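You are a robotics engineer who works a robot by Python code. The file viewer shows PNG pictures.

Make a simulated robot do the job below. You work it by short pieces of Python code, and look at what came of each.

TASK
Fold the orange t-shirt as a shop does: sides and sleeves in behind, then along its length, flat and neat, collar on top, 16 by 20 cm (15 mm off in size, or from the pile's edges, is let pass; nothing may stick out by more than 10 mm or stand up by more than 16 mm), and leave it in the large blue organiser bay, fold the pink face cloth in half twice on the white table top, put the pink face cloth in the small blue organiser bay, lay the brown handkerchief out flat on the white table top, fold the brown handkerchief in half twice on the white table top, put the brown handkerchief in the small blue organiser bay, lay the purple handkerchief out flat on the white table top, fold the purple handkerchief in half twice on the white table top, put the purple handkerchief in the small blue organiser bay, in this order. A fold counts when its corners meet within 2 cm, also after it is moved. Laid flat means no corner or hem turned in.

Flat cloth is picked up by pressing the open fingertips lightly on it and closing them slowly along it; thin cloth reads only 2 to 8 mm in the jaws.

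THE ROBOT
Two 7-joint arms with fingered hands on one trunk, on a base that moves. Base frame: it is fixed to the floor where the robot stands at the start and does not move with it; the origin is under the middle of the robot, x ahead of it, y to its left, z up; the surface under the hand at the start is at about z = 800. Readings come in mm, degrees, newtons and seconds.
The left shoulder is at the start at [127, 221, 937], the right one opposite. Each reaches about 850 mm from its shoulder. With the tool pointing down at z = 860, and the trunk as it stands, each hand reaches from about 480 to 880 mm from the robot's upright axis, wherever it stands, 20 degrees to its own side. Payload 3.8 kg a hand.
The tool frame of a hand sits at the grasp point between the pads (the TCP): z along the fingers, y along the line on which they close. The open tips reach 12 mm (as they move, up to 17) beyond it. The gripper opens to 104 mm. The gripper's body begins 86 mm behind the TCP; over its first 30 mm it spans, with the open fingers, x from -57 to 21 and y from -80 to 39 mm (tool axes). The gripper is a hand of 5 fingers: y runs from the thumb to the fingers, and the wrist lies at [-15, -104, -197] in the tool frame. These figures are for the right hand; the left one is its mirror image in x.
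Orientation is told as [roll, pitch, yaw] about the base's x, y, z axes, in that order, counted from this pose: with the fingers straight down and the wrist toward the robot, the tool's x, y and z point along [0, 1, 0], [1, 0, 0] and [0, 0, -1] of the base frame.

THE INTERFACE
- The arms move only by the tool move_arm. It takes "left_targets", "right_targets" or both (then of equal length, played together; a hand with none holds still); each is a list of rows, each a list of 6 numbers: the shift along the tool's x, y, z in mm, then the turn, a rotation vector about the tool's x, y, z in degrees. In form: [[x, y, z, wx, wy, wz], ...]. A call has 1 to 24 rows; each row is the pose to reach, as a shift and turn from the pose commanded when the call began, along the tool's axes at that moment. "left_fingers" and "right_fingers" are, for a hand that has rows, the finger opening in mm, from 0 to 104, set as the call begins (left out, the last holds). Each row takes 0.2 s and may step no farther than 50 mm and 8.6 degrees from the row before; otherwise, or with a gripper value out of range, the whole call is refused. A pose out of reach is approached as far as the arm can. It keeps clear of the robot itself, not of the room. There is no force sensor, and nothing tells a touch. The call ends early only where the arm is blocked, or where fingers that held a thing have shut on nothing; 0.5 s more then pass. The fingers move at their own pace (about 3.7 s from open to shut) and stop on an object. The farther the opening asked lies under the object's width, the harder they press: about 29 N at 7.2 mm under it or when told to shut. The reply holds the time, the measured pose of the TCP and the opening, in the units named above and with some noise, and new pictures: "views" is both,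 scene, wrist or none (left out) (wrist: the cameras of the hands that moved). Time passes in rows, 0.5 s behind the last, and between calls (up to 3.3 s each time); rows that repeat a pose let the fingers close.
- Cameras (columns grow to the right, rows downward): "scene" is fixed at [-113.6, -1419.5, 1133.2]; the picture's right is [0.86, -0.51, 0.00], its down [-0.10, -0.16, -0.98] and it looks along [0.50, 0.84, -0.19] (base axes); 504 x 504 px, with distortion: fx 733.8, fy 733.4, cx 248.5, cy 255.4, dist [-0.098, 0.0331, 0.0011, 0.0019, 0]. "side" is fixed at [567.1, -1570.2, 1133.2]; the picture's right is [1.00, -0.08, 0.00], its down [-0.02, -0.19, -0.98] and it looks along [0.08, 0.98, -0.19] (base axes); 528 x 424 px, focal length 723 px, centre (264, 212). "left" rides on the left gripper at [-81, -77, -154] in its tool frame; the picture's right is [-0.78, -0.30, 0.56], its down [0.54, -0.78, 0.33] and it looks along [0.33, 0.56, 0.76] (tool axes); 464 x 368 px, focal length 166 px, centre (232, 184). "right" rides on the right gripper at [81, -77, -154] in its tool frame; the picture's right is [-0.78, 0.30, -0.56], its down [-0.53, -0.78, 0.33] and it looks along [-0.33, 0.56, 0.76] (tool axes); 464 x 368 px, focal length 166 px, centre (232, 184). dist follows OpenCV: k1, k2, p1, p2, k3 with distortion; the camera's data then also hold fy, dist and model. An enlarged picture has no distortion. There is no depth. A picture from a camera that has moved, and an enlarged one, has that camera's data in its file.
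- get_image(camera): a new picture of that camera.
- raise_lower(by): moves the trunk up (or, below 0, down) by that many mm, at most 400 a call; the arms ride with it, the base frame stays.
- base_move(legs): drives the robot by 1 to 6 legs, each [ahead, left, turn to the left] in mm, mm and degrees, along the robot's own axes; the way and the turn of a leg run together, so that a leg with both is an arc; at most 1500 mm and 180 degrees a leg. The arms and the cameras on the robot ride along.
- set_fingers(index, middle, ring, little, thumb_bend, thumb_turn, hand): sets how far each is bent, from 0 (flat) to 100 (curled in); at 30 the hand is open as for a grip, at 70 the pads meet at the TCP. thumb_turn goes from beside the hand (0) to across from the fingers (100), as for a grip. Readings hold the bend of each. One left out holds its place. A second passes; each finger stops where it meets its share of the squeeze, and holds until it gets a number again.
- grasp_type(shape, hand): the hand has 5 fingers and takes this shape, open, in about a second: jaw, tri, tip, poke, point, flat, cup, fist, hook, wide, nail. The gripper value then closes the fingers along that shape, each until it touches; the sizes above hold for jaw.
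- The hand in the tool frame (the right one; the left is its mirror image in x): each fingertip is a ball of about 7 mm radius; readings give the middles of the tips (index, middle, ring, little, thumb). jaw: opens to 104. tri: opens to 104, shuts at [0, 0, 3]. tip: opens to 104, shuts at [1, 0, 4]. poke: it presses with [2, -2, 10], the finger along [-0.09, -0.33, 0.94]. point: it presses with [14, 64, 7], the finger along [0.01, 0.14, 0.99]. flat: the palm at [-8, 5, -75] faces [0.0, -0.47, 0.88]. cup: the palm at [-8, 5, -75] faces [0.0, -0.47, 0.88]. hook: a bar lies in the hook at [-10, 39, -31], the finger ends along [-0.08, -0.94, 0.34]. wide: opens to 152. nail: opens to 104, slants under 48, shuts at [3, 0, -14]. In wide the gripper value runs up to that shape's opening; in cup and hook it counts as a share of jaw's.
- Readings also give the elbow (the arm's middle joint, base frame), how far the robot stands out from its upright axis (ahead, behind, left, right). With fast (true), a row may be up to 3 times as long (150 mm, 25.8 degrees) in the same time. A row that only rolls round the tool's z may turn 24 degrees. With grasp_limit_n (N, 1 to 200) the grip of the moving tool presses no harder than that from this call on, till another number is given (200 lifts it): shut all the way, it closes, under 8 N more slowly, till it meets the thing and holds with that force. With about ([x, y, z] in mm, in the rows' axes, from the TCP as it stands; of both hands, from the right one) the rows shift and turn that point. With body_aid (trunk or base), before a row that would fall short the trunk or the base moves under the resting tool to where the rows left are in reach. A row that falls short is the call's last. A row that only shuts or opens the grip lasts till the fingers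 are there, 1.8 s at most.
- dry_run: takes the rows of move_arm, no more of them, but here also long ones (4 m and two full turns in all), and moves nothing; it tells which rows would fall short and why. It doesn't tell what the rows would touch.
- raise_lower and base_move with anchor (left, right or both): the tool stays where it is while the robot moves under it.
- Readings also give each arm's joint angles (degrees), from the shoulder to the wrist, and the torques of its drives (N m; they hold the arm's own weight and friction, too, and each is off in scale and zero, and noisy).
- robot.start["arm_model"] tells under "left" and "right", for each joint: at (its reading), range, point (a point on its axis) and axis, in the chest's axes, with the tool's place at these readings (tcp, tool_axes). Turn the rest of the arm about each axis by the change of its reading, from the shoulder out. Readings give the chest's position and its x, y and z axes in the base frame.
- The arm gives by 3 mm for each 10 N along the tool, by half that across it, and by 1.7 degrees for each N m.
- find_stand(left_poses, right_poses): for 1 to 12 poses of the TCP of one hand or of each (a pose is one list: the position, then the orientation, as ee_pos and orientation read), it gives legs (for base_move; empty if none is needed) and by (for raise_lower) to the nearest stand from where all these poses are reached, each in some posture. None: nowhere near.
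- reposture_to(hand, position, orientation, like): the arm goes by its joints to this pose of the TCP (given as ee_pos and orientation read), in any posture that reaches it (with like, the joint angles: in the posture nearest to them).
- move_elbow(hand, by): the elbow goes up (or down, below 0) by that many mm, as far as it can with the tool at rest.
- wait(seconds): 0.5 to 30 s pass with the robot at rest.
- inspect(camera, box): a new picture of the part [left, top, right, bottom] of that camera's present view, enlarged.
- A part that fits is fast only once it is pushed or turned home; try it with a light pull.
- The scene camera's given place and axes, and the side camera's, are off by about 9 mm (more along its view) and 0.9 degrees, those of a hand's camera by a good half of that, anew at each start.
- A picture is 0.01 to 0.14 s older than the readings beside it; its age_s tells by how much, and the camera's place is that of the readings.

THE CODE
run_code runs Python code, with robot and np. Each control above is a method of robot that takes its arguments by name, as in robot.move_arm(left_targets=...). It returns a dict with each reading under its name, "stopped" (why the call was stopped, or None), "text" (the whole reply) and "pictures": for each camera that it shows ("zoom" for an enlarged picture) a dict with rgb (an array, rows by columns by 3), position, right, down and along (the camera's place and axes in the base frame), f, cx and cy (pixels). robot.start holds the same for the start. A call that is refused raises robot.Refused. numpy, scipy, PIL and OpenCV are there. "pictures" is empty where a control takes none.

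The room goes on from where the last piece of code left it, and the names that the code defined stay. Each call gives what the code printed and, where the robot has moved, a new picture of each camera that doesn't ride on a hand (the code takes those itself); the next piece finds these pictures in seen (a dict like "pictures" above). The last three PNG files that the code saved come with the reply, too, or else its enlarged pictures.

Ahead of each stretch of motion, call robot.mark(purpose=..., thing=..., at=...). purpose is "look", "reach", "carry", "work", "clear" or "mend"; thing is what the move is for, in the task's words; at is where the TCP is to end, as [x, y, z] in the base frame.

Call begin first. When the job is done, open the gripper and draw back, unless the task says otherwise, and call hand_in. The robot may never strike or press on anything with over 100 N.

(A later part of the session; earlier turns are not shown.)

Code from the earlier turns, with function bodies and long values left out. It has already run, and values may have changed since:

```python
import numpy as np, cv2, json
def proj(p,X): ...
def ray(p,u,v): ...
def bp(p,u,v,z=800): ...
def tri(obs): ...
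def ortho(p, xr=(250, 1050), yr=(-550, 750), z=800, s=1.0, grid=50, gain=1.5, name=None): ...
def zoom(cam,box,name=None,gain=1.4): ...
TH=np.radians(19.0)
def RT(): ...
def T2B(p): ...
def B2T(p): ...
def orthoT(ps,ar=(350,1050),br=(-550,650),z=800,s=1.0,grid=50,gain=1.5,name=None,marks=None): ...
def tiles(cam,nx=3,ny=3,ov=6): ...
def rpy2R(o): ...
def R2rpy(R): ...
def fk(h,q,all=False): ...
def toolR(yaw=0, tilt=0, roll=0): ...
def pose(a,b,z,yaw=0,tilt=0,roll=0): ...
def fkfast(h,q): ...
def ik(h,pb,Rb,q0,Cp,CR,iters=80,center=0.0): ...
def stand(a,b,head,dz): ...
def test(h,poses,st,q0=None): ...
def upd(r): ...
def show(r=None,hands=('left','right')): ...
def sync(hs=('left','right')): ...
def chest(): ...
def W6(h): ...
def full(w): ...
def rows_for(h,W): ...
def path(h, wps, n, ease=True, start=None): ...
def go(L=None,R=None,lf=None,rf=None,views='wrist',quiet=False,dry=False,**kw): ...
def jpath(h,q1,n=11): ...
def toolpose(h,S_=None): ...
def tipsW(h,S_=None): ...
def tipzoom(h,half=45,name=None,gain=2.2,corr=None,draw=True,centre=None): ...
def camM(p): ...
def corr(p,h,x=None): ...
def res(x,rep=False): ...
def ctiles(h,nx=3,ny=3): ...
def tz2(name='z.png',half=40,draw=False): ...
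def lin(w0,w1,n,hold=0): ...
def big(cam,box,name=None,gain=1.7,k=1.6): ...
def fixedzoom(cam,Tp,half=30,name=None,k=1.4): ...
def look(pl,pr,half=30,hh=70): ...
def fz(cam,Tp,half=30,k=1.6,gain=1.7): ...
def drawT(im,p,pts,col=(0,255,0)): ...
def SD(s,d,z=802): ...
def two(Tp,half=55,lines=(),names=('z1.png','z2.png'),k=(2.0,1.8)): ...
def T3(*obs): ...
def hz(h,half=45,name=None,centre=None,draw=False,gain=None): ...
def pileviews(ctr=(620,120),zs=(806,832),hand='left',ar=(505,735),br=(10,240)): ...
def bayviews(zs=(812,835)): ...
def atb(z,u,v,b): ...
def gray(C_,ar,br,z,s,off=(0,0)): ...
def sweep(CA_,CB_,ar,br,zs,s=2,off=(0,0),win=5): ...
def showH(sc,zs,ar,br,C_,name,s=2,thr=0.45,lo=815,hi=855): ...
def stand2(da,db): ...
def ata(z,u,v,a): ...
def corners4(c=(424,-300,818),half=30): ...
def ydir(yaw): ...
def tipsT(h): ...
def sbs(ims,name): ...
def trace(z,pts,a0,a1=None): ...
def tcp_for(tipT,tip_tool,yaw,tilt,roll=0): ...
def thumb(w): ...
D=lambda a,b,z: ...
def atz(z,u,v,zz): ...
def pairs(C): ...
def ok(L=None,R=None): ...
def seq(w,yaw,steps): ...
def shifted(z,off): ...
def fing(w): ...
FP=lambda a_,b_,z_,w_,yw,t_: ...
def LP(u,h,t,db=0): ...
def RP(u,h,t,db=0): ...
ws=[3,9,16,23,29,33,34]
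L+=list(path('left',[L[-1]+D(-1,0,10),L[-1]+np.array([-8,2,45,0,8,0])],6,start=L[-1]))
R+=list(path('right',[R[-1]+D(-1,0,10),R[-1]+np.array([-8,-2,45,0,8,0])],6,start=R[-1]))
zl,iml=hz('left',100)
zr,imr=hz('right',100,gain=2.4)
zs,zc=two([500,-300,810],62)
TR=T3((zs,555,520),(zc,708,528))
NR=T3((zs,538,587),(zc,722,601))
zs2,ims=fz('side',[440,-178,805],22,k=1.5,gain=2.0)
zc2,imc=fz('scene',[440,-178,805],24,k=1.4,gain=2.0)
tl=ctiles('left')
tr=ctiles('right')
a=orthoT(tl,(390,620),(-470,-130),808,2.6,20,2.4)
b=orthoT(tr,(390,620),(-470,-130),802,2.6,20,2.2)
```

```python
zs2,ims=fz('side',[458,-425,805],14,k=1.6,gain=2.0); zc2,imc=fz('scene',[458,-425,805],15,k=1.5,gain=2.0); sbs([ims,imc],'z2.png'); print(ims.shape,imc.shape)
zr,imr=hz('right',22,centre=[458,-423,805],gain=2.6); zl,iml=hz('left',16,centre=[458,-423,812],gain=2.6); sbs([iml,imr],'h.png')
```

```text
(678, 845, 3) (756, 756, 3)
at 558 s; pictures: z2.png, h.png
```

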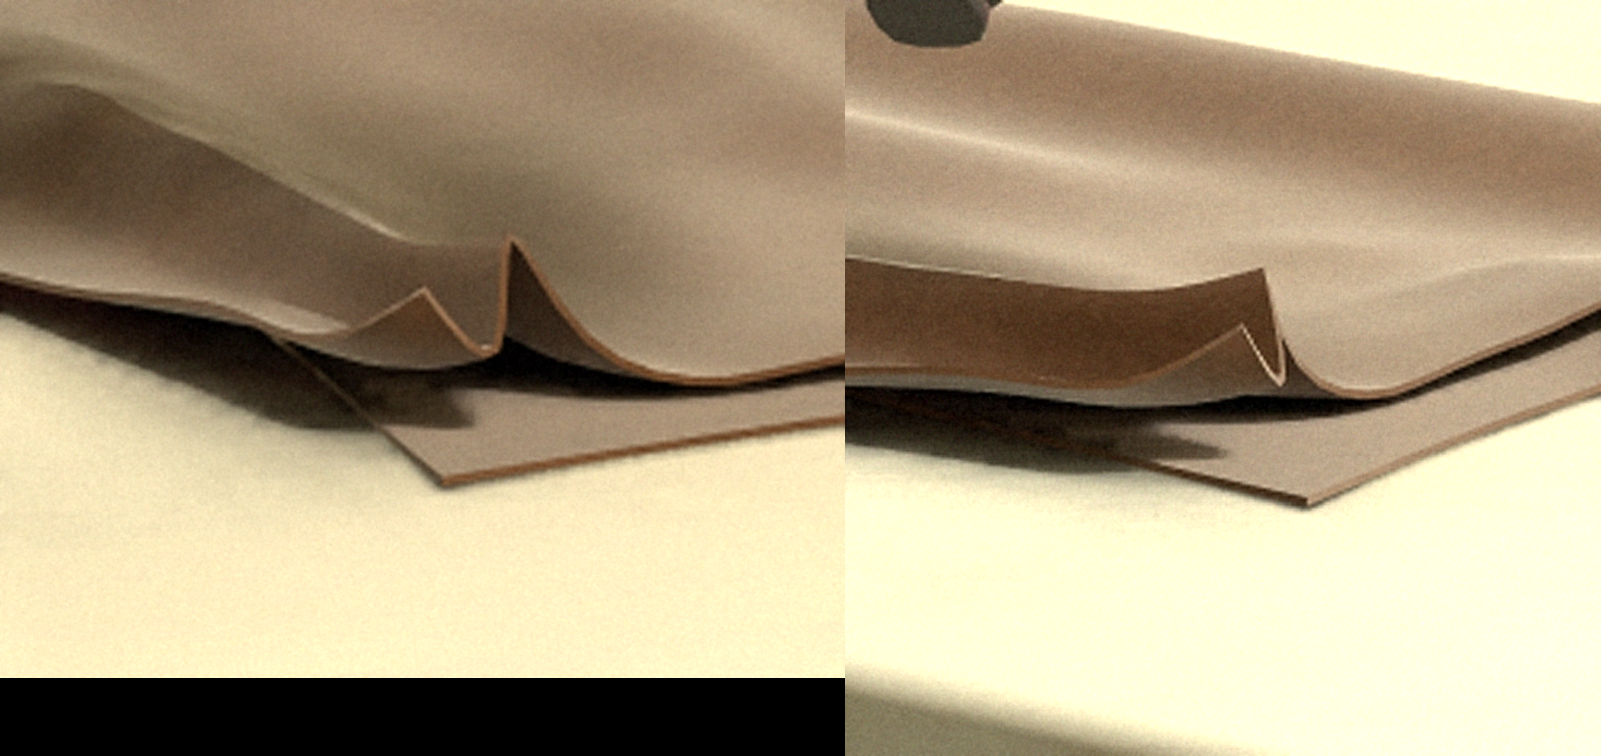

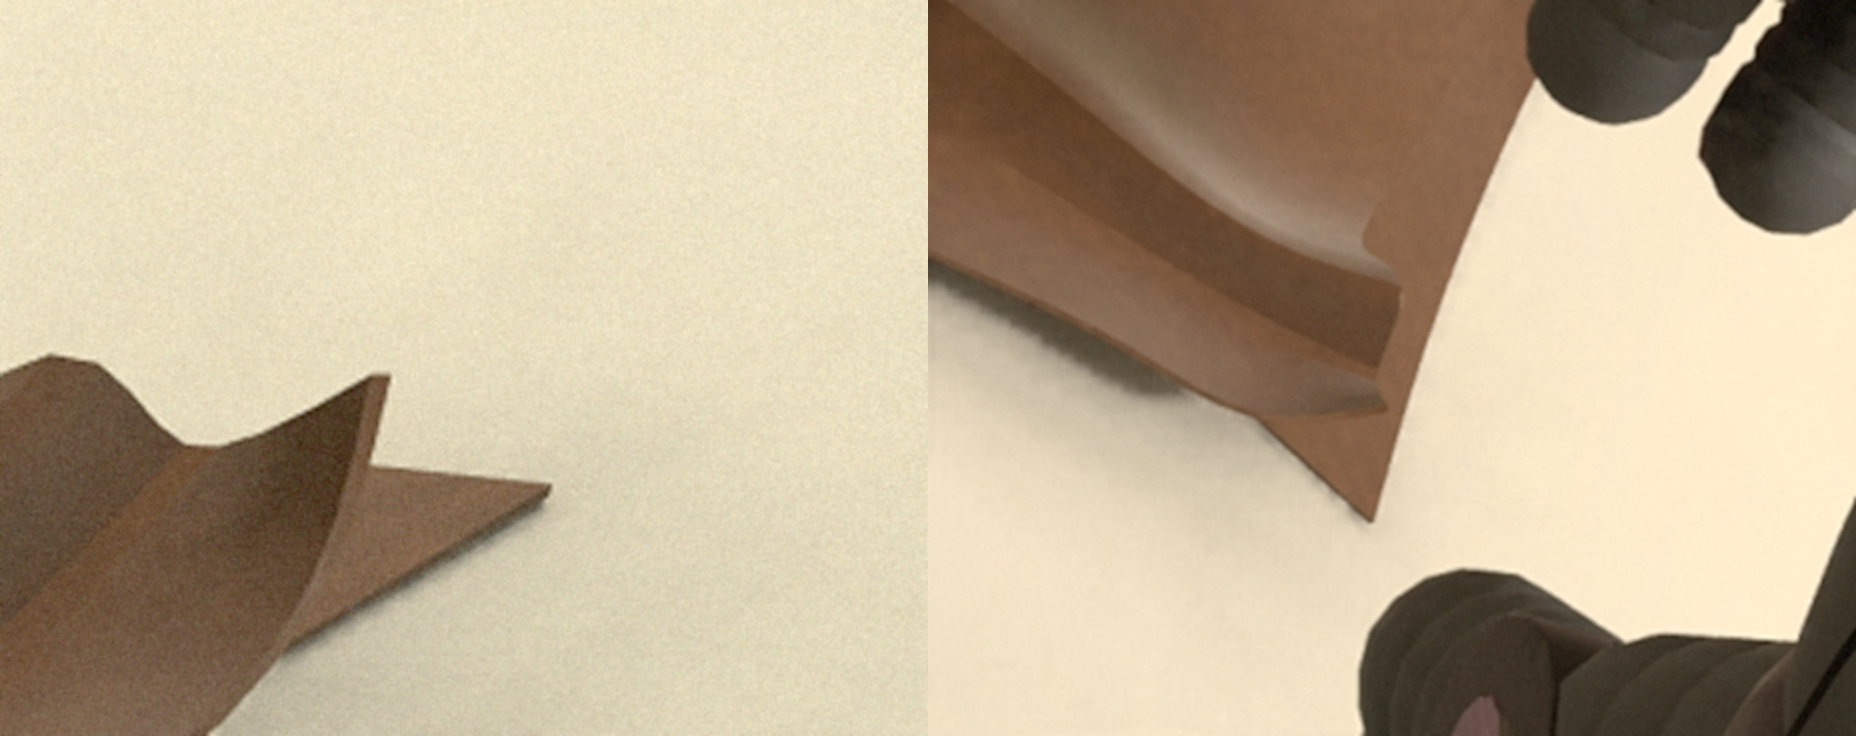

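```python
C=T3((zs2,424,290),(zc2,1243-845,325)); C2=T3((zs2,513,237),(zc2,1262-845,268)); C3=T3((zs2,443,485),(zc2,1308-845,502))
print('right cam: bottom',atz(zr,(1372-928)/2,521/2,801),'top',atz(zr,(1388-928)/2,408/2,812),'ridge',atz(zr,(1402-928)/2,290/2,816))
yw=22; y=np.array([np.cos(np.radians(yw)),np.sin(np.radians(yw)),0])
th=np.array([453.,-418,0])
def RT(s,z,w): # thumb moved s outward, fingers stay
    c=th+y*(17+7.7)-y*s/2; return [c[0],c[1],z,yw,0.5,0]
R=list(path('right',[RT(0,828,34),RT(0,813,34),RT(0,808.3,34)],9))
L=list(path('left',[[470,-185,866,-35,6,0],[495,-205,862,-62,3,0]],9))
print(ok(L,R), np.round(R[-1],1))
```

```text
[ 455.6 -428.1  811.9] [array([-0.6, -5.4]), array([1.6, 4.4])]
[ 465.1 -422.1  813.9] [array([-0.6, -6.9]), array([1.6, 5.9])]
[ 453.9 -436.7  798.6] [array([-0.6, -6.2]), array([1.6, 5.2])]
right cam: bottom [ 448.8 -430.8  801. ] top [ 451.4 -423.5  812. ] ridge [ 458.7 -418.   816. ]
Traceback (most recent call last):
  File "code311", line 7, in <module>
    R=list(path('right',[RT(0,828,34),RT(0,813,34),RT(0,808.3,34)],9))
           ~~~~^^^^^^^^^^^^^^^^^^^^^^^^^^^^^^^^^^^^^^^^^^^^^^^^^^^^^^
  File "code13", line 24, in path
    P_=np.array([W6(h) if start is None else full(start)]+[full(w) for w in wps])
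                 ~~^^^
  File "code13", line 13, in W6
    return np.r_[B2T(p),-e[0],-e[1],e[2]]
                 ~~~^^^
  File "code4", line 6, in B2T
    def B2T(p): return np.asarray(p,float)@RT()
                                           ~~^^
TypeError: RT() missing 3 required positional arguments: 's', 'z', and 'w'
at 558 s; pictures: none, as the robot has not moved
```

```python
def RT(): return np.array([[np.cos(TH),-np.sin(TH),0],[np.sin(TH),np.cos(TH),0],[0,0,1.]])
print(np.degrees(TH), np.round(W6('left'),1), np.round(W6('right'),1))
yw=22; yv=np.array([np.cos(np.radians(yw)),np.sin(np.radians(yw)),0])
th0=np.array([451.,-419.5,0])
def iron(s,z): # thumb moved s outward, fingers stay
    c=th0+yv*(17+7.7)-yv*s/2; return [c[0],c[1],z,yw,0.5,0]
R=list(path('right',[iron(0,828),iron(0,813),iron(0,808.3)],9))
L=list(path('left',[[470,-185,866,-35,6,0],[495,-205,862,-62,3,0]],9))
print(ok(L,R), np.round(R[-1],1))
```

```text
19.0 [ 439.8 -180.7  863.1   -3.     8.     0. ] [ 437.6 -422.1  856.6   12.     8.    -0. ]
(True, 'every row is in reach\nleft fingertips at the last pose, as now bent (base frame): [[548.0, -54.0, 860.0], [559.0, -42.0, 860.0], [571.0, -29.0, 864.0], [582.0, ') [ 473.9 -410.2  808.3   22.     0.5    0. ]
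at 558 s; pictures: scene, side
```

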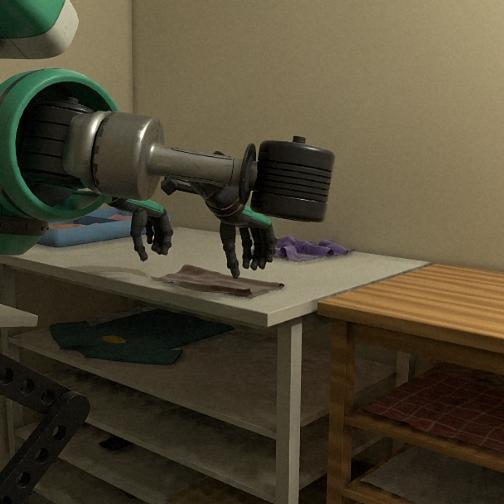

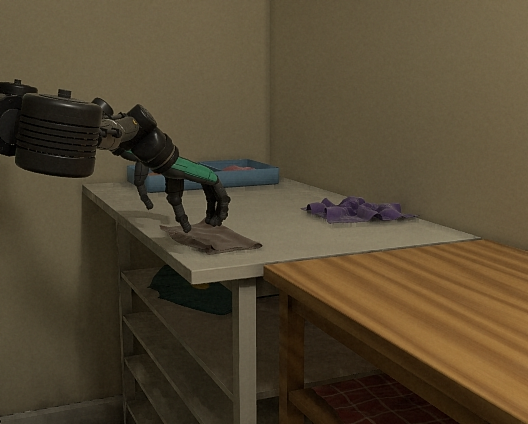

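```python
robot.mark(purpose='mend',thing='brown handkerchief',at=list(T2B([474,-410,808])))
r=go(L,R,lf=100,views=None)
zs2,ims=fz('side',[465,-420,808],18,k=1.6,gain=2.0); zc2,imc=fz('scene',[465,-420,808],19,k=1.5,gain=2.0); sbs([ims,imc],'z2.png')
zr,imr=hz('right',35,centre=[462,-418,805],gain=2.6,name='h.png')
```

```text
t 560.3 base [19.5, -305.4, 19.4] chest [45.7, -294.6, 1106.5] 11.3
left T [ 494.1 -206.2  862.7] rpyT [  0.   -3.  -62.3] w 97.8 q [94, 46, -88, 93, 98, -49, -21] elb [ 206.  120. 1072.]
right T [ 473.4 -410.1  809.9] rpyT [-0.1 -0.5 22.2] w 33.6 q [86, 52, -88, 110, 52, -55, 46] elb [ 185. -726. 1047.]
    left meas-cmd [-0.9 -1.2  0.7] tips [[-6.6, 52.2, 3.8], [11.3, 57.2, 4.3], [28.0, 57.3, 1.2], [-0.1, -57.9, 1.9]] tq [10.46, 0.41, 10.52, 0.27, 0.22, 0.57, 0.04]
    right meas-cmd [-0.5  0.2  1.6] tips [[5.7, 24.2, 4.4], [-10.3, 23.7, 3.0], [-27.5, 24.1, 1.0], [-0.6, -24.2, 2.5]] tq [10.25, 2.14, 9.15, 0.67, -0.44, 0.64, -0.01]
at 560 s; pictures: scene, side, z2.png, h.png
```

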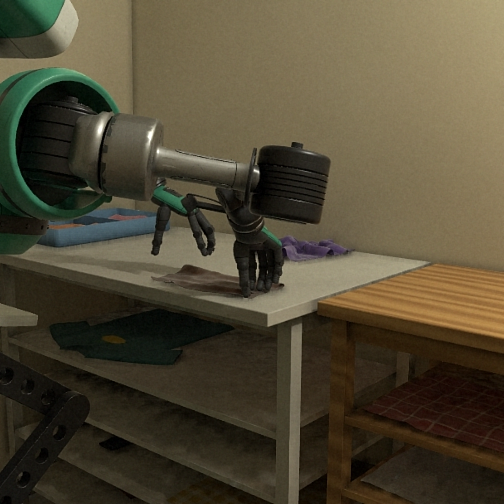

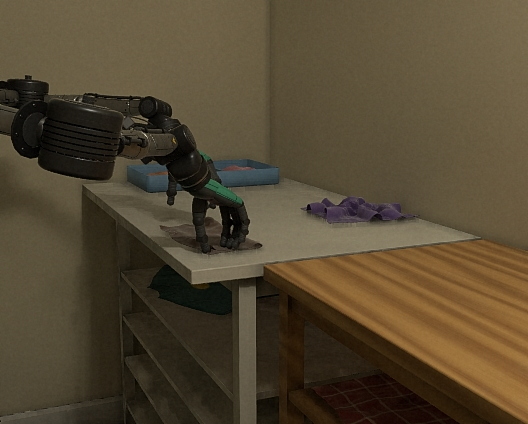

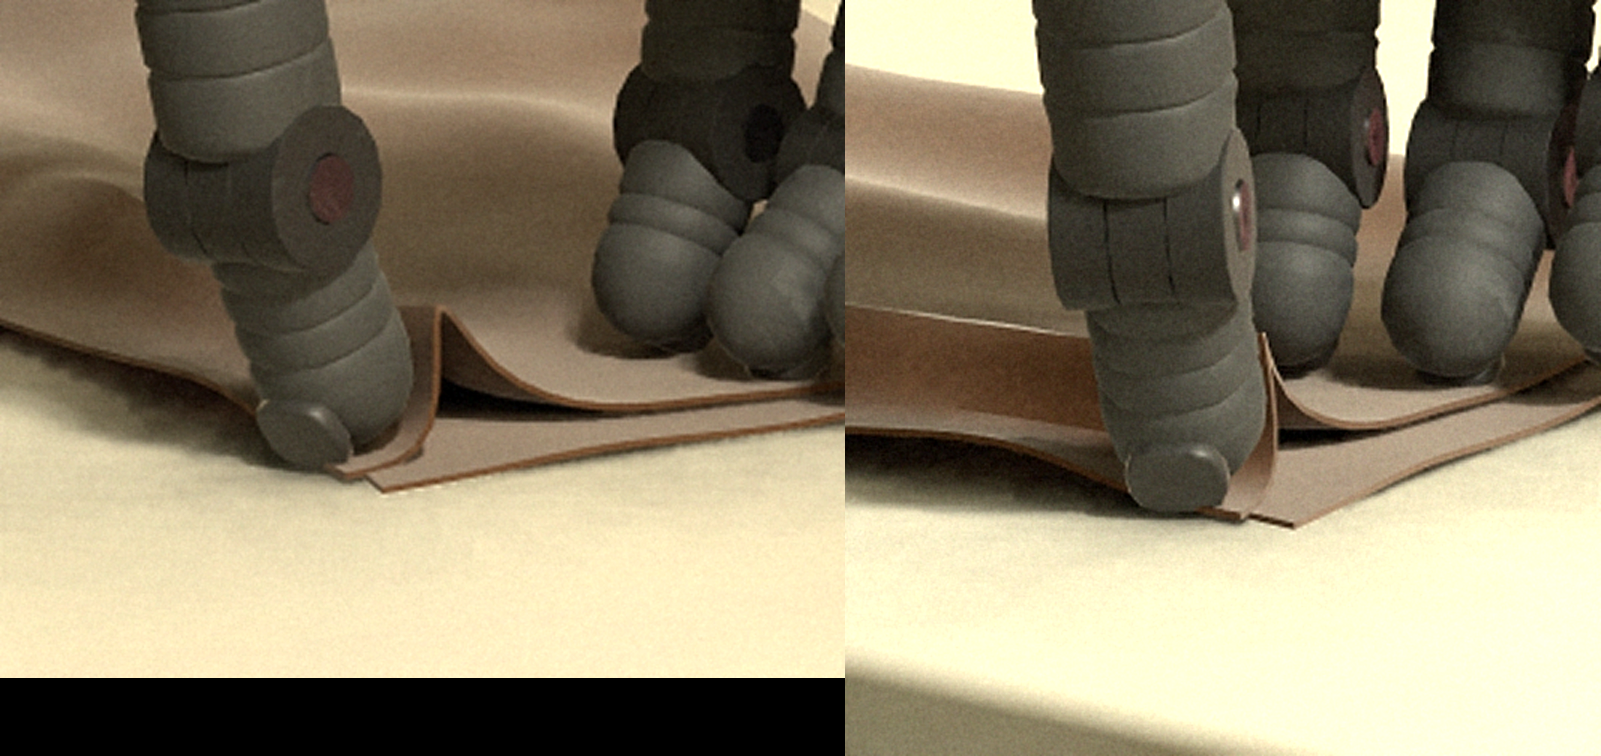

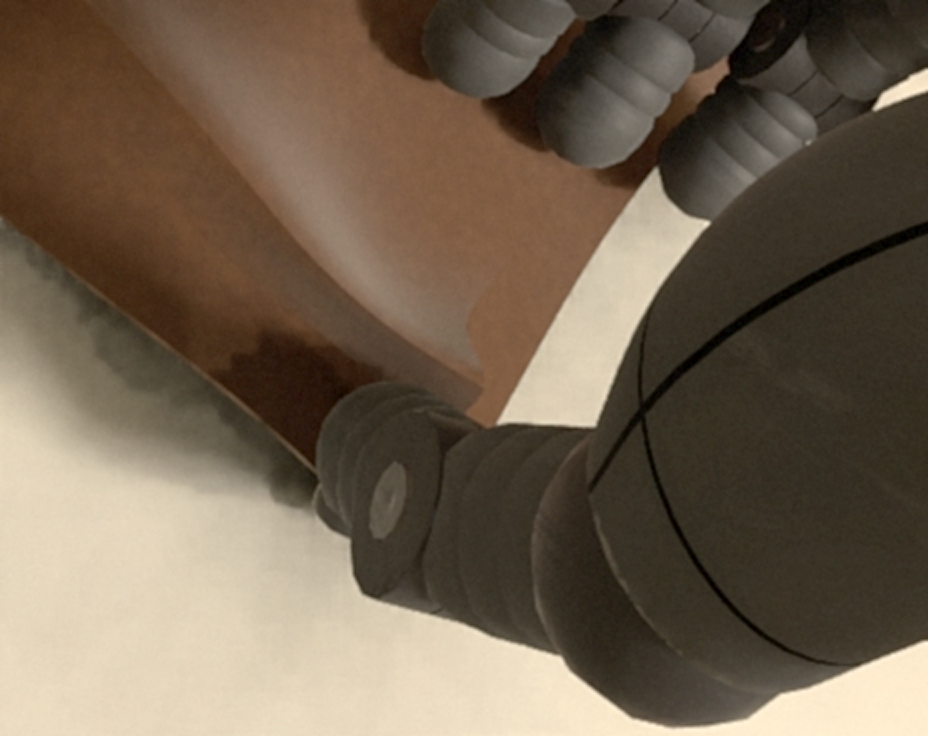

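```python
R=[iron(4,808.6),iron(8,808.6),iron(11,808.6),iron(11,808.6)]
r=go(None,R,rf=45,views=None)
zs2,ims=fz('side',[465,-420,808],18,k=1.6,gain=2.0); zc2,imc=fz('scene',[465,-420,808],19,k=1.5,gain=2.0); sbs([ims,imc],'z2.png')
```

```text
t 561.6 base [19.5, -305.4, 19.4] chest [45.7, -294.6, 1106.4] 11.4
right T [ 468.  -411.8  809.8] rpyT [-0.1 -0.5 22.2] w 47.2 q [86, 53, -88, 111, 51, -55, 46] elb [ 182. -729. 1047.]
    right meas-cmd [-0.8  0.5  1.2] tips [[6.2, 30.4, 4.4], [-10.8, 30.2, 4.3], [-28.9, 28.8, 0.8], [0.2, -32.9, 2.6]] tq [11.37, 2.58, 9.57, 1.86, -0.17, 0.46, 0.02]
at 562 s; pictures: scene, side, z2.png
```

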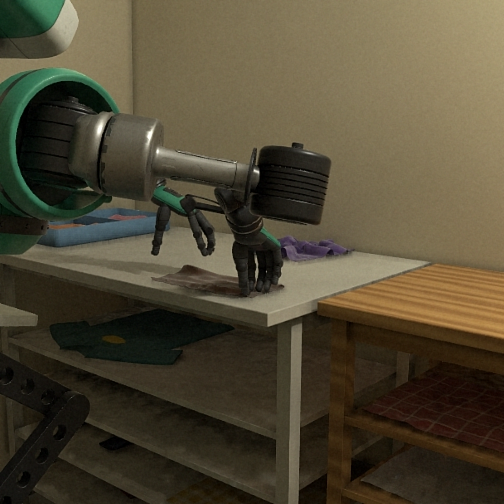

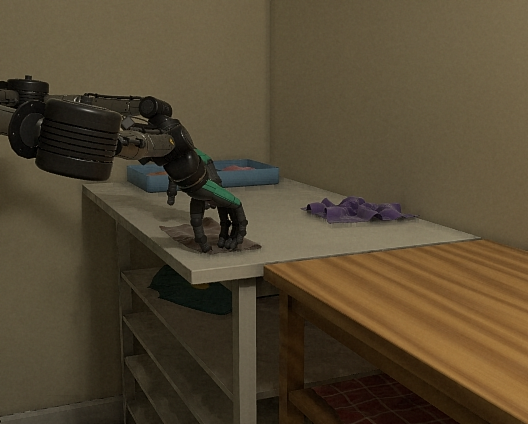

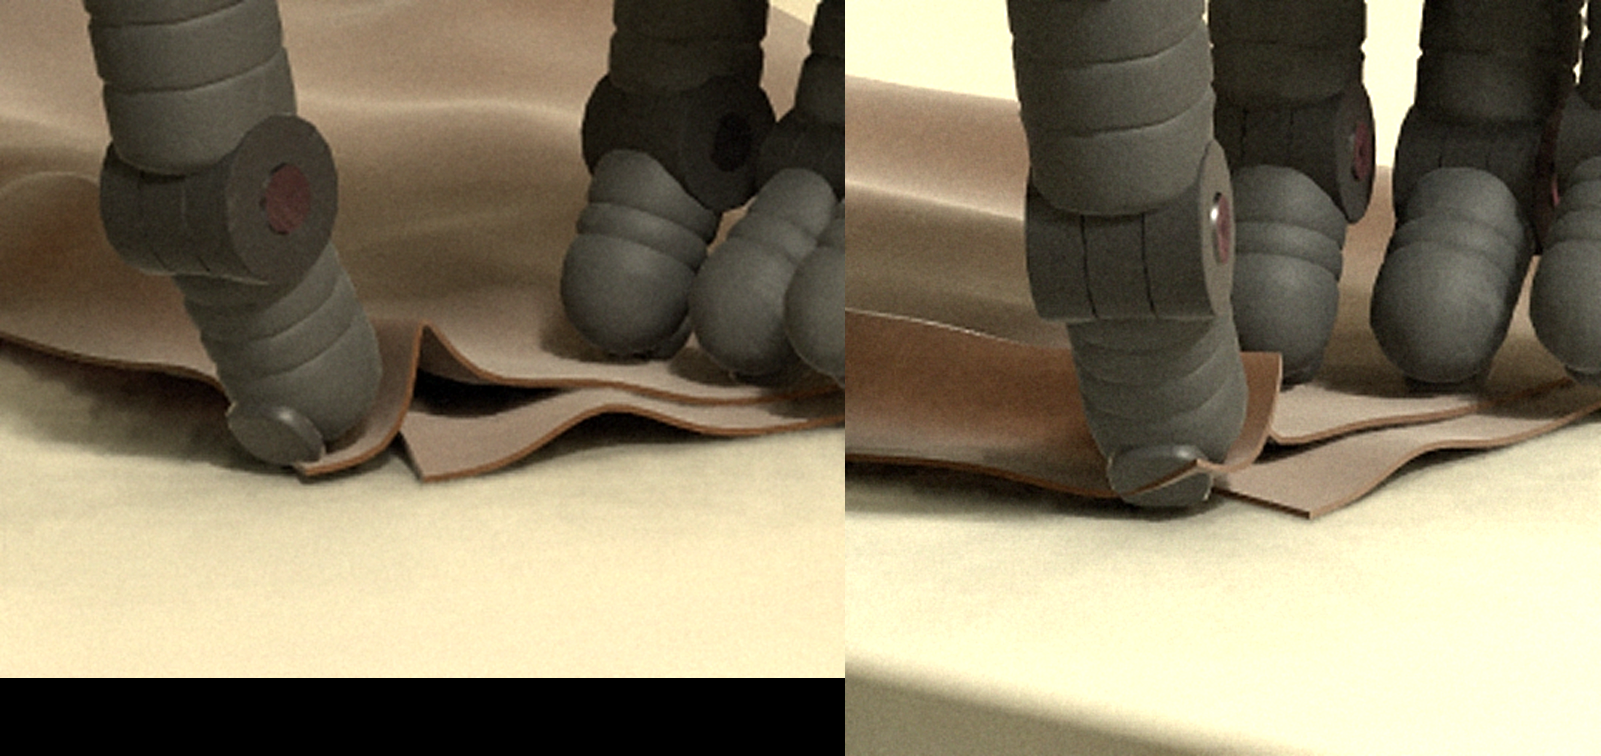

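```python
robot.mark(purpose='reach',thing='brown handkerchief',at=list(T2B([504,-294,815])))
w0=W6('right')
R=list(path('right',[w0+D(0,0,14),[440,-425,848,28,10,0],[385,-430,850,35,26,0]],12))
L=list(path('left',[[500,-240,856,-78,1.5,0],[504,-288,842,-87,0.7,0],[504,-294,828,-87.7,0.7,0]],12))
print(ok(L,R))
r=go(L,R,views=None)
zs,zc=two([500,-300,810],62)
tl=ctiles('left'); tr=ctiles('right')
oa=orthoT(tl,(390,620),(-470,-130),808,2.6,20,2.4); ob=orthoT(tr,(390,620),(-470,-130),802,2.6,20,2.2)
sbs([oa,ob],'o.png')
```

```text
(True, 'every row is in reach\nleft fingertips at the last pose, as now bent (base frame): [[586.0, -166.0, 825.0], [603.0, -164.0, 825.0], [619.0, -158.0, 828.0], [630.')
t 565.1 base [19.5, -305.4, 19.4] chest [46.4, -294.3, 1104.9] 11.5
left T [ 503.2 -294.7  828.2] rpyT [ -0.2  -0.7 -87.6] w 97.8 q [91, 24, -85, 69, 109, -61, -52] elb [ 260.   21. 1047.]
right T [ 384.5 -429.9  850.8] rpyT [  0.  -26.2  35.2] w 43.8 q [71, 82, -83, 137, 17, -25, 60] elb [  52. -799. 1065.]
    left meas-cmd [-0.8 -0.7  0.2] tips [[-6.6, 52.2, 3.8], [11.3, 57.2, 4.3], [28.0, 57.3, 1.2], [-0.1, -57.9, 1.9]] tq [11.75, 0.07, 9.24, 0.74, 0.74, 0.43, 0.02]
    right meas-cmd [-0.5  0.1  0.8] tips [[6.2, 30.4, 4.4], [-11.1, 29.4, 3.3], [-28.1, 30.3, 0.9], [0.2, -29.6, 3.4]] tq [6.77, 3.57, 8.34, 2.68, -0.33, 0.61, 0.06]
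at 565 s; pictures: scene, side, z1.png, z2.png, o.png
```

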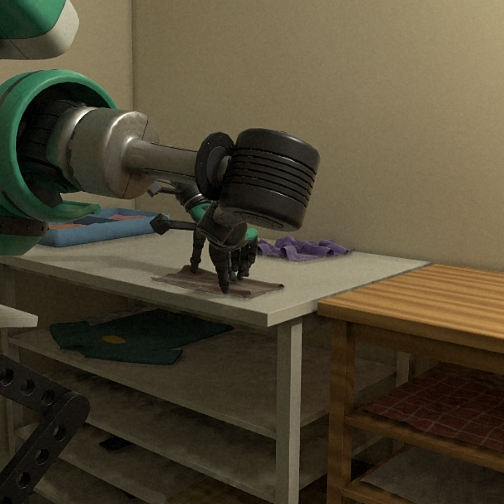

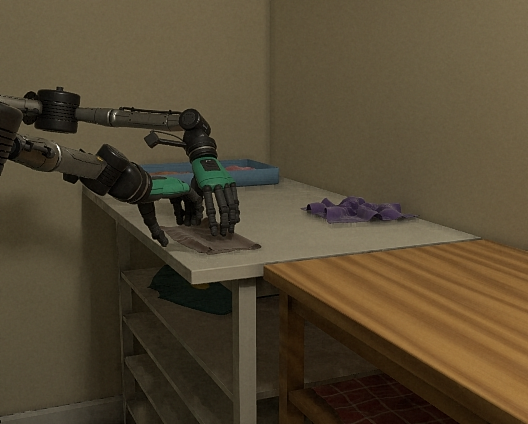

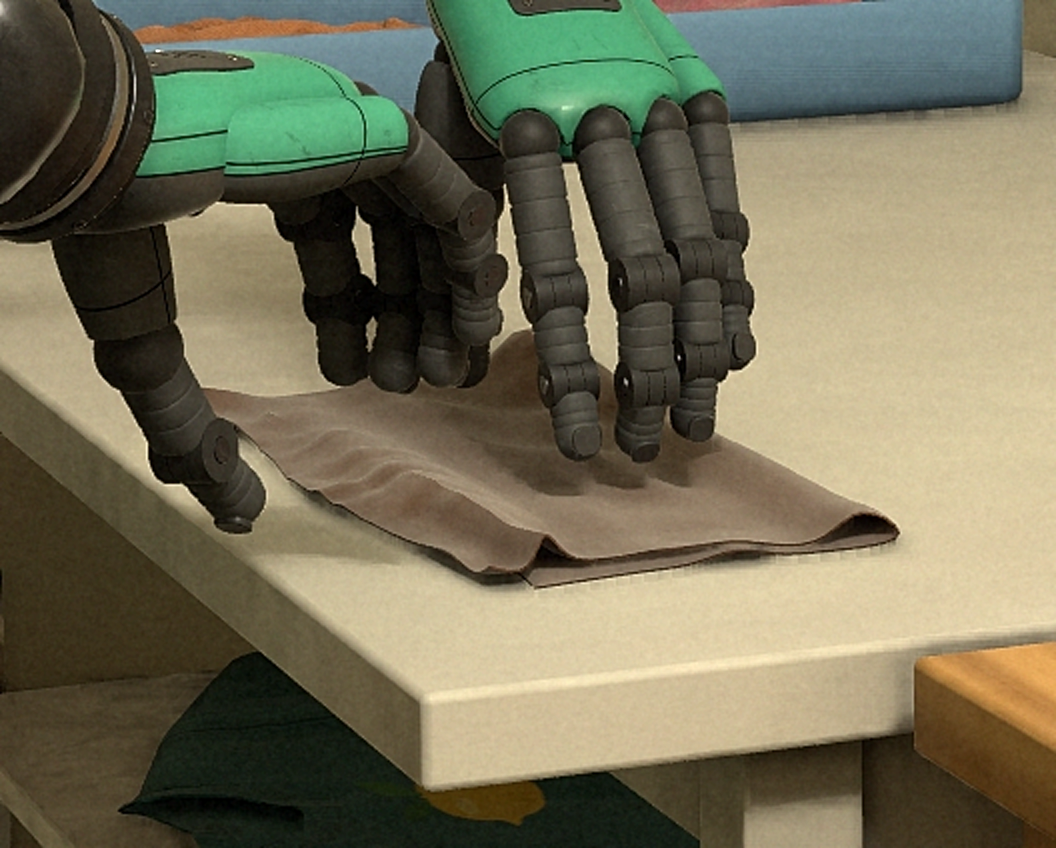

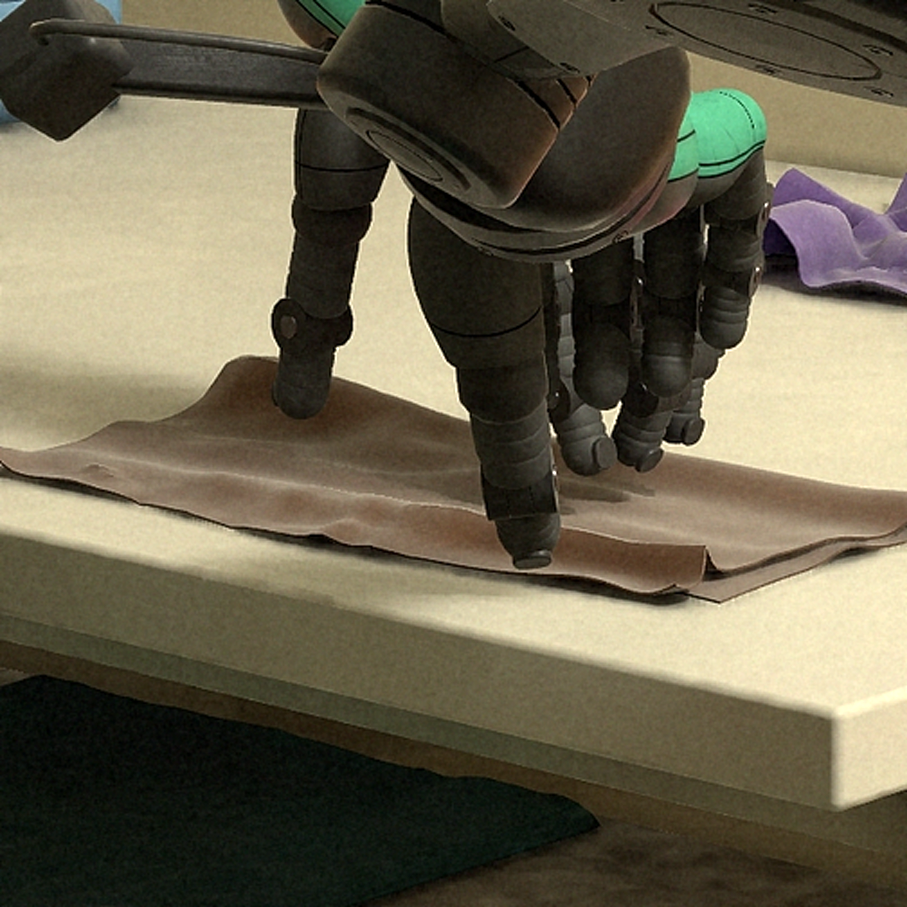

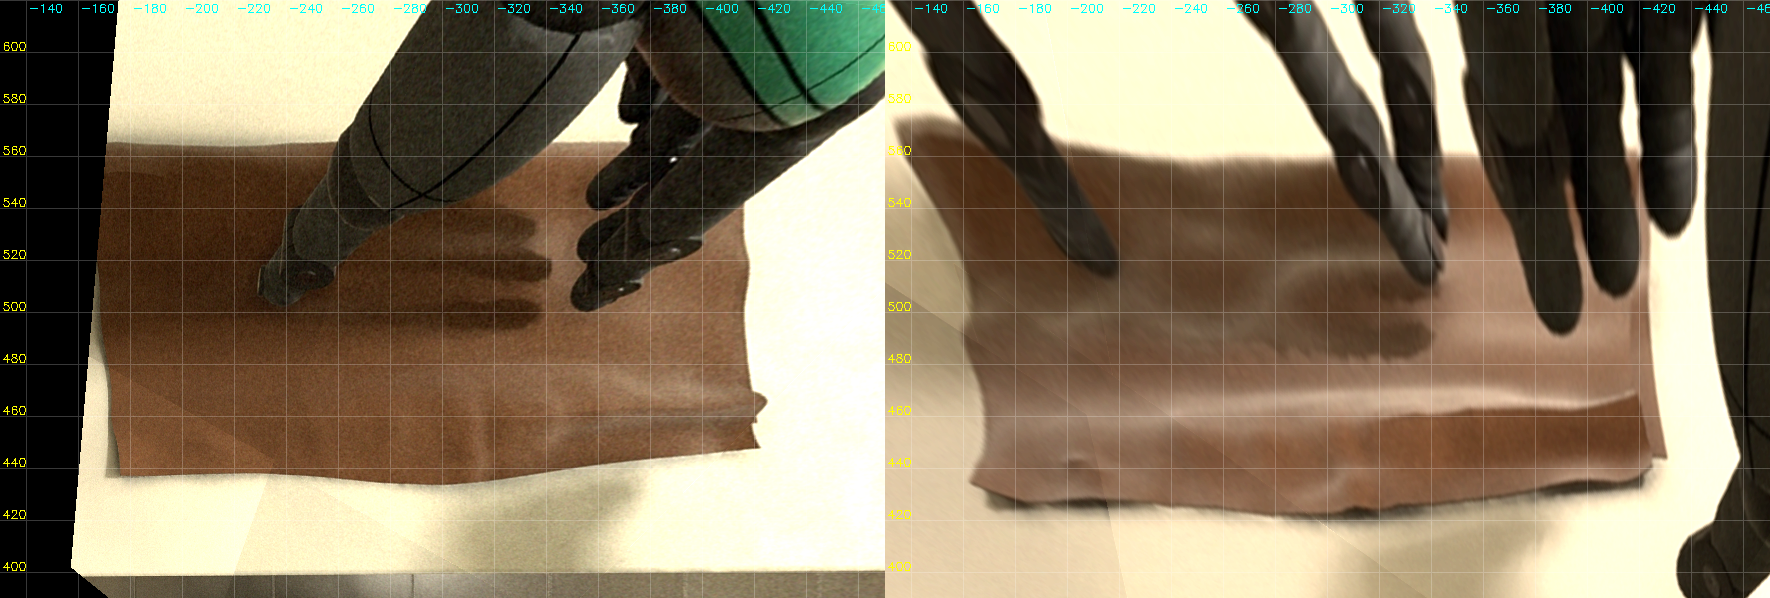

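```python
robot.mark(purpose='work',thing='brown handkerchief',at=list(T2B([510,-294,815])))
L=[[504,-294,820,-87.7,0.7,0],[504,-294,816,-87.7,0.7,0],[504,-294,814.6,-87.7,0.7,0]]
L+=list(path('left',[[512,-294,814.6,-55,0.7,0],[517,-294,814.6,-25,0.7,0],[512,-294,814.6,0,0.7,0]],18,start=L[-1]))
print(ok(L,None))
r=go(L,None,views=None)
zs,zc=two([500,-300,810],62)
tl=ctiles('left'); tr=ctiles('right')
oa=orthoT(tl,(350,670),(-400,-190),808,2.6,20,2.4); ob=orthoT(tr,(350,670),(-400,-190),802,2.6,20,2.2)
sbs([oa,ob],'o.png')
```

```text
(True, 'every row is in reach\nleft fingertips at the last pose, as now bent (base frame): [[632.0, -100.0, 812.0], [630.0, -83.0, 812.0], [624.0, -67.0, 815.0], [617.0,')
t 569.7 base [19.5, -305.4, 19.4] chest [46.1, -294.6, 1105.6] 11.4
left T [ 511.6 -294.5  816. ] rpyT [ 0.2 -0.9  0.1] w 96.6 q [98, 22, -100, 92, 48, -69, 81] elb [ 267.   12. 1077.]
    left meas-cmd [-0.4 -0.5  1.4] tips [[-6.1, 56.5, 3.4], [11.3, 57.2, 4.3], [28.0, 57.3, 1.2], [-0.1, -57.9, 1.9]] tq [10.44, -0.28, 8.78, 0.12, -0.58, -0.06, 0.07]
at 570 s; pictures: scene, side, z1.png, z2.png, o.png
```

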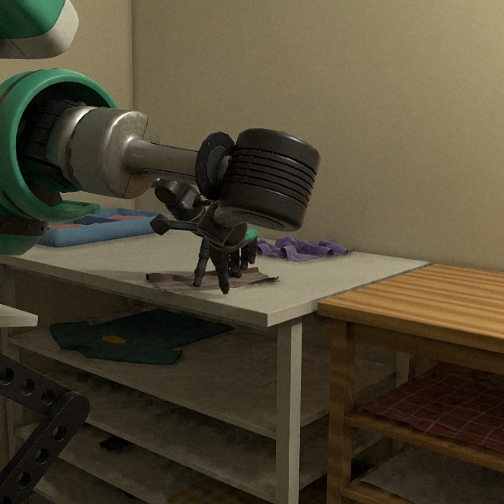

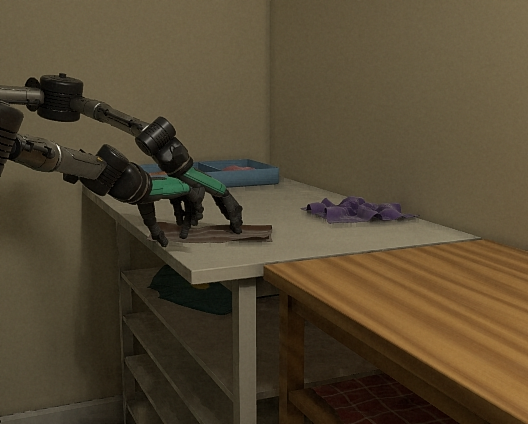

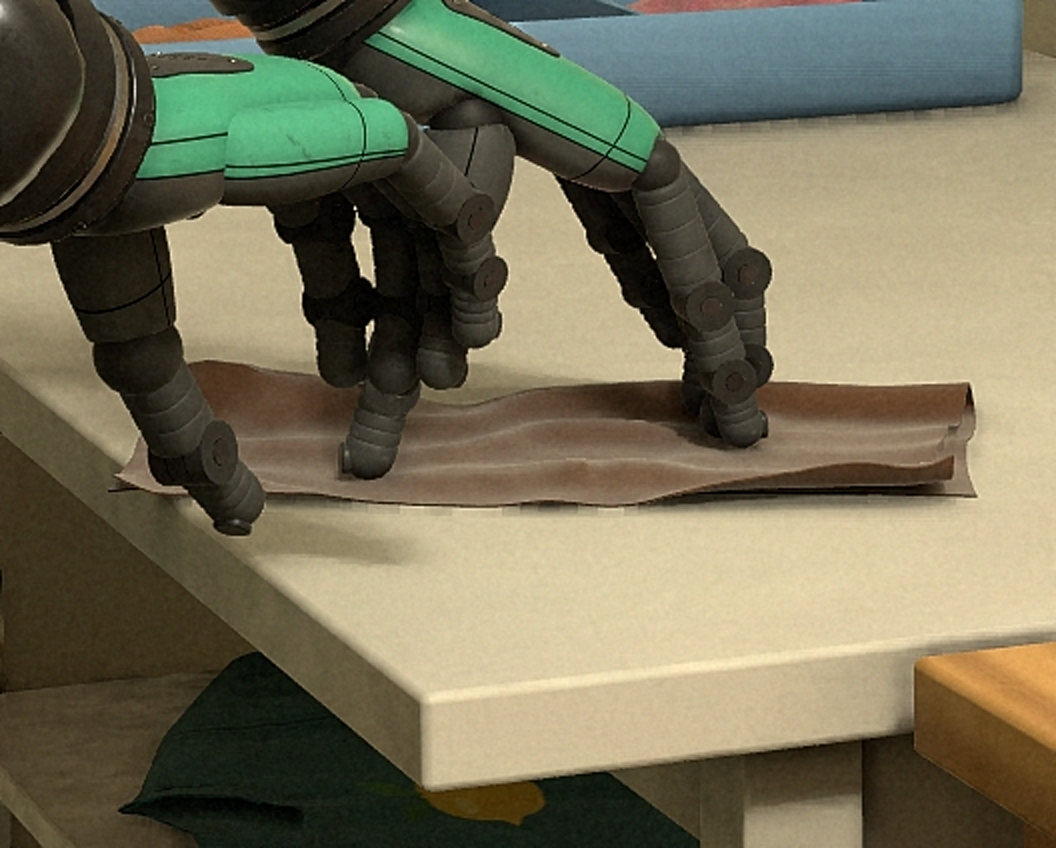

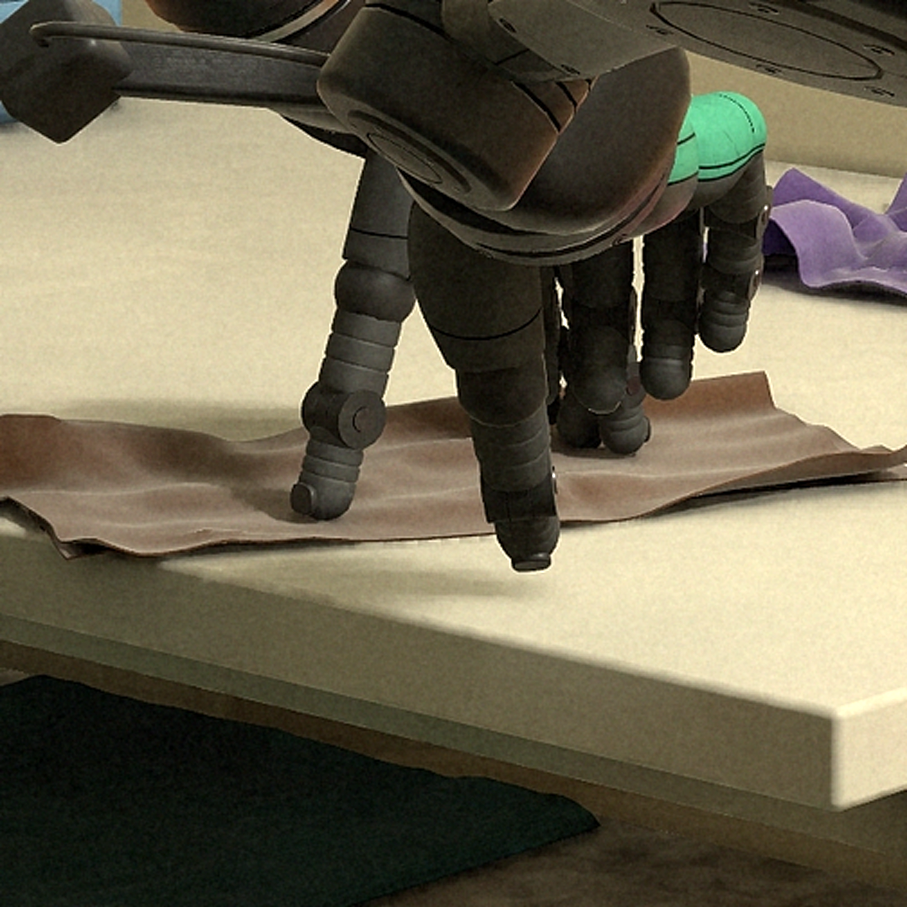

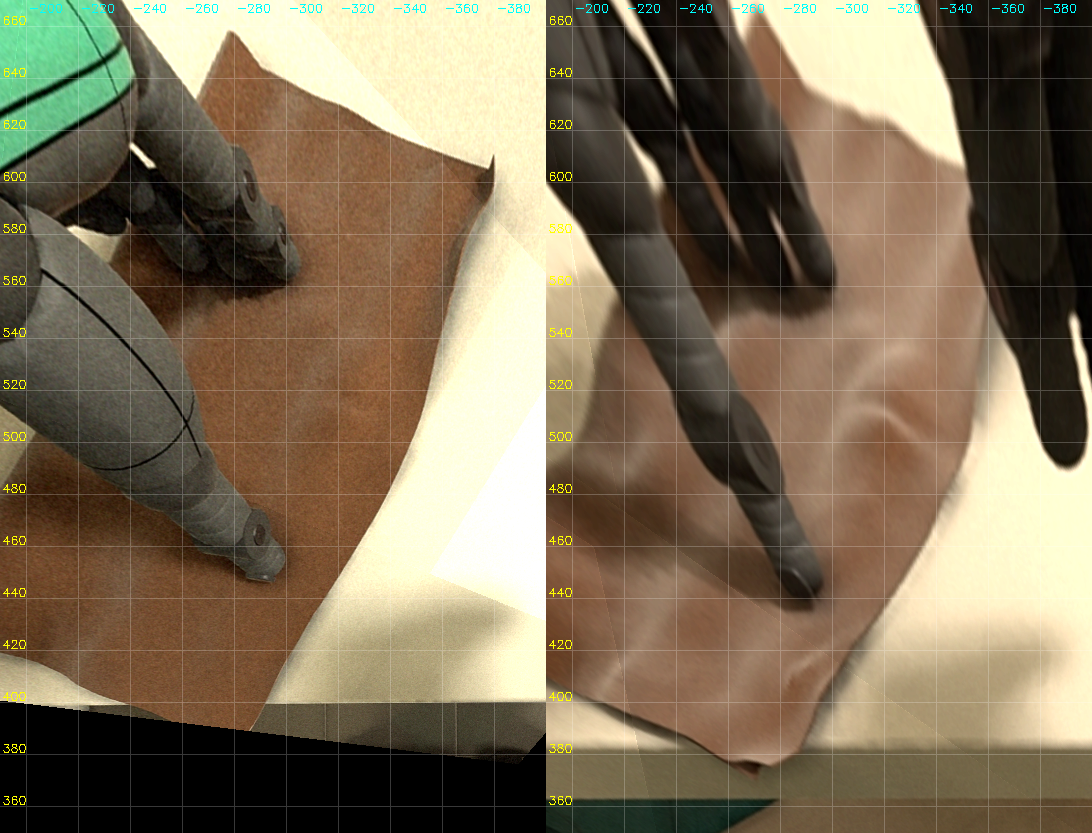

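```python
def swing(w,piv,ang,sh,n,tilt=None,dz=0):
    out=[]
    for i in range(1,n+1):
        t=i/n; t=0.5*t+0.5*(0.5-0.5*np.cos(np.pi*t)); c,s=np.cos(np.radians(ang*t)),np.sin(np.radians(ang*t)); d=w[:2]-np.array(piv)
        p=np.array(piv)+np.array([c*d[0]-s*d[1],s*d[0]+c*d[1]])+np.array(sh)*t
        out.append([p[0],p[1],w[2]+dz*min(1,i/2),w[3]+ang*t,w[4] if tilt is None else w[4]+(tilt-w[4])*min(1,i/2),0])
    return out
L=swing(W6('left'),(441,-240),26,(-9,0),9,tilt=1.6,dz=-0.3)
print(ok(L,None),np.round(L[-1],1))
r=go(L,None,views=None)
zs,zc=two([480,-250,810],66)
tl=ctiles('left'); tr=ctiles('right')
oa=orthoT(tl,(350,670),(-350,-140),808,2.6,20,2.4); ob=orthoT(tr,(350,670),(-350,-140),802,2.6,20,2.2)
sbs([oa,ob],'o.png')
```

```text
(True, 'every row is in reach\nleft fingertips at the last pose, as now bent (base frame): [[619.0, -39.0, 813.0], [607.0, -27.0, 812.0], [595.0, -15.0, 815.0], [583.0, ') [ 519.5 -257.4  814.3   26.     1.6    0. ]
t 571.8 base [19.5, -305.4, 19.4] chest [46.0, -294.5, 1105.2] 11.4
left T [ 518.7 -258.6  815.7] rpyT [-0.2 -1.4 25.8] w 98.6 q [97, 19, -99, 88, 48, -84, 100] elb [ 269.   -2. 1072.]
    left meas-cmd [-0.8 -1.1  1.4] tips [[-6.1, 56.5, 3.4], [11.3, 57.2, 4.3], [28.0, 57.3, 1.2], [-0.1, -57.9, 1.9]] tq [10.0, -0.35, 8.38, -0.54, -0.97, -0.24, 0.03]
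at 572 s; pictures: scene, side, z1.png, z2.png, o.png
```

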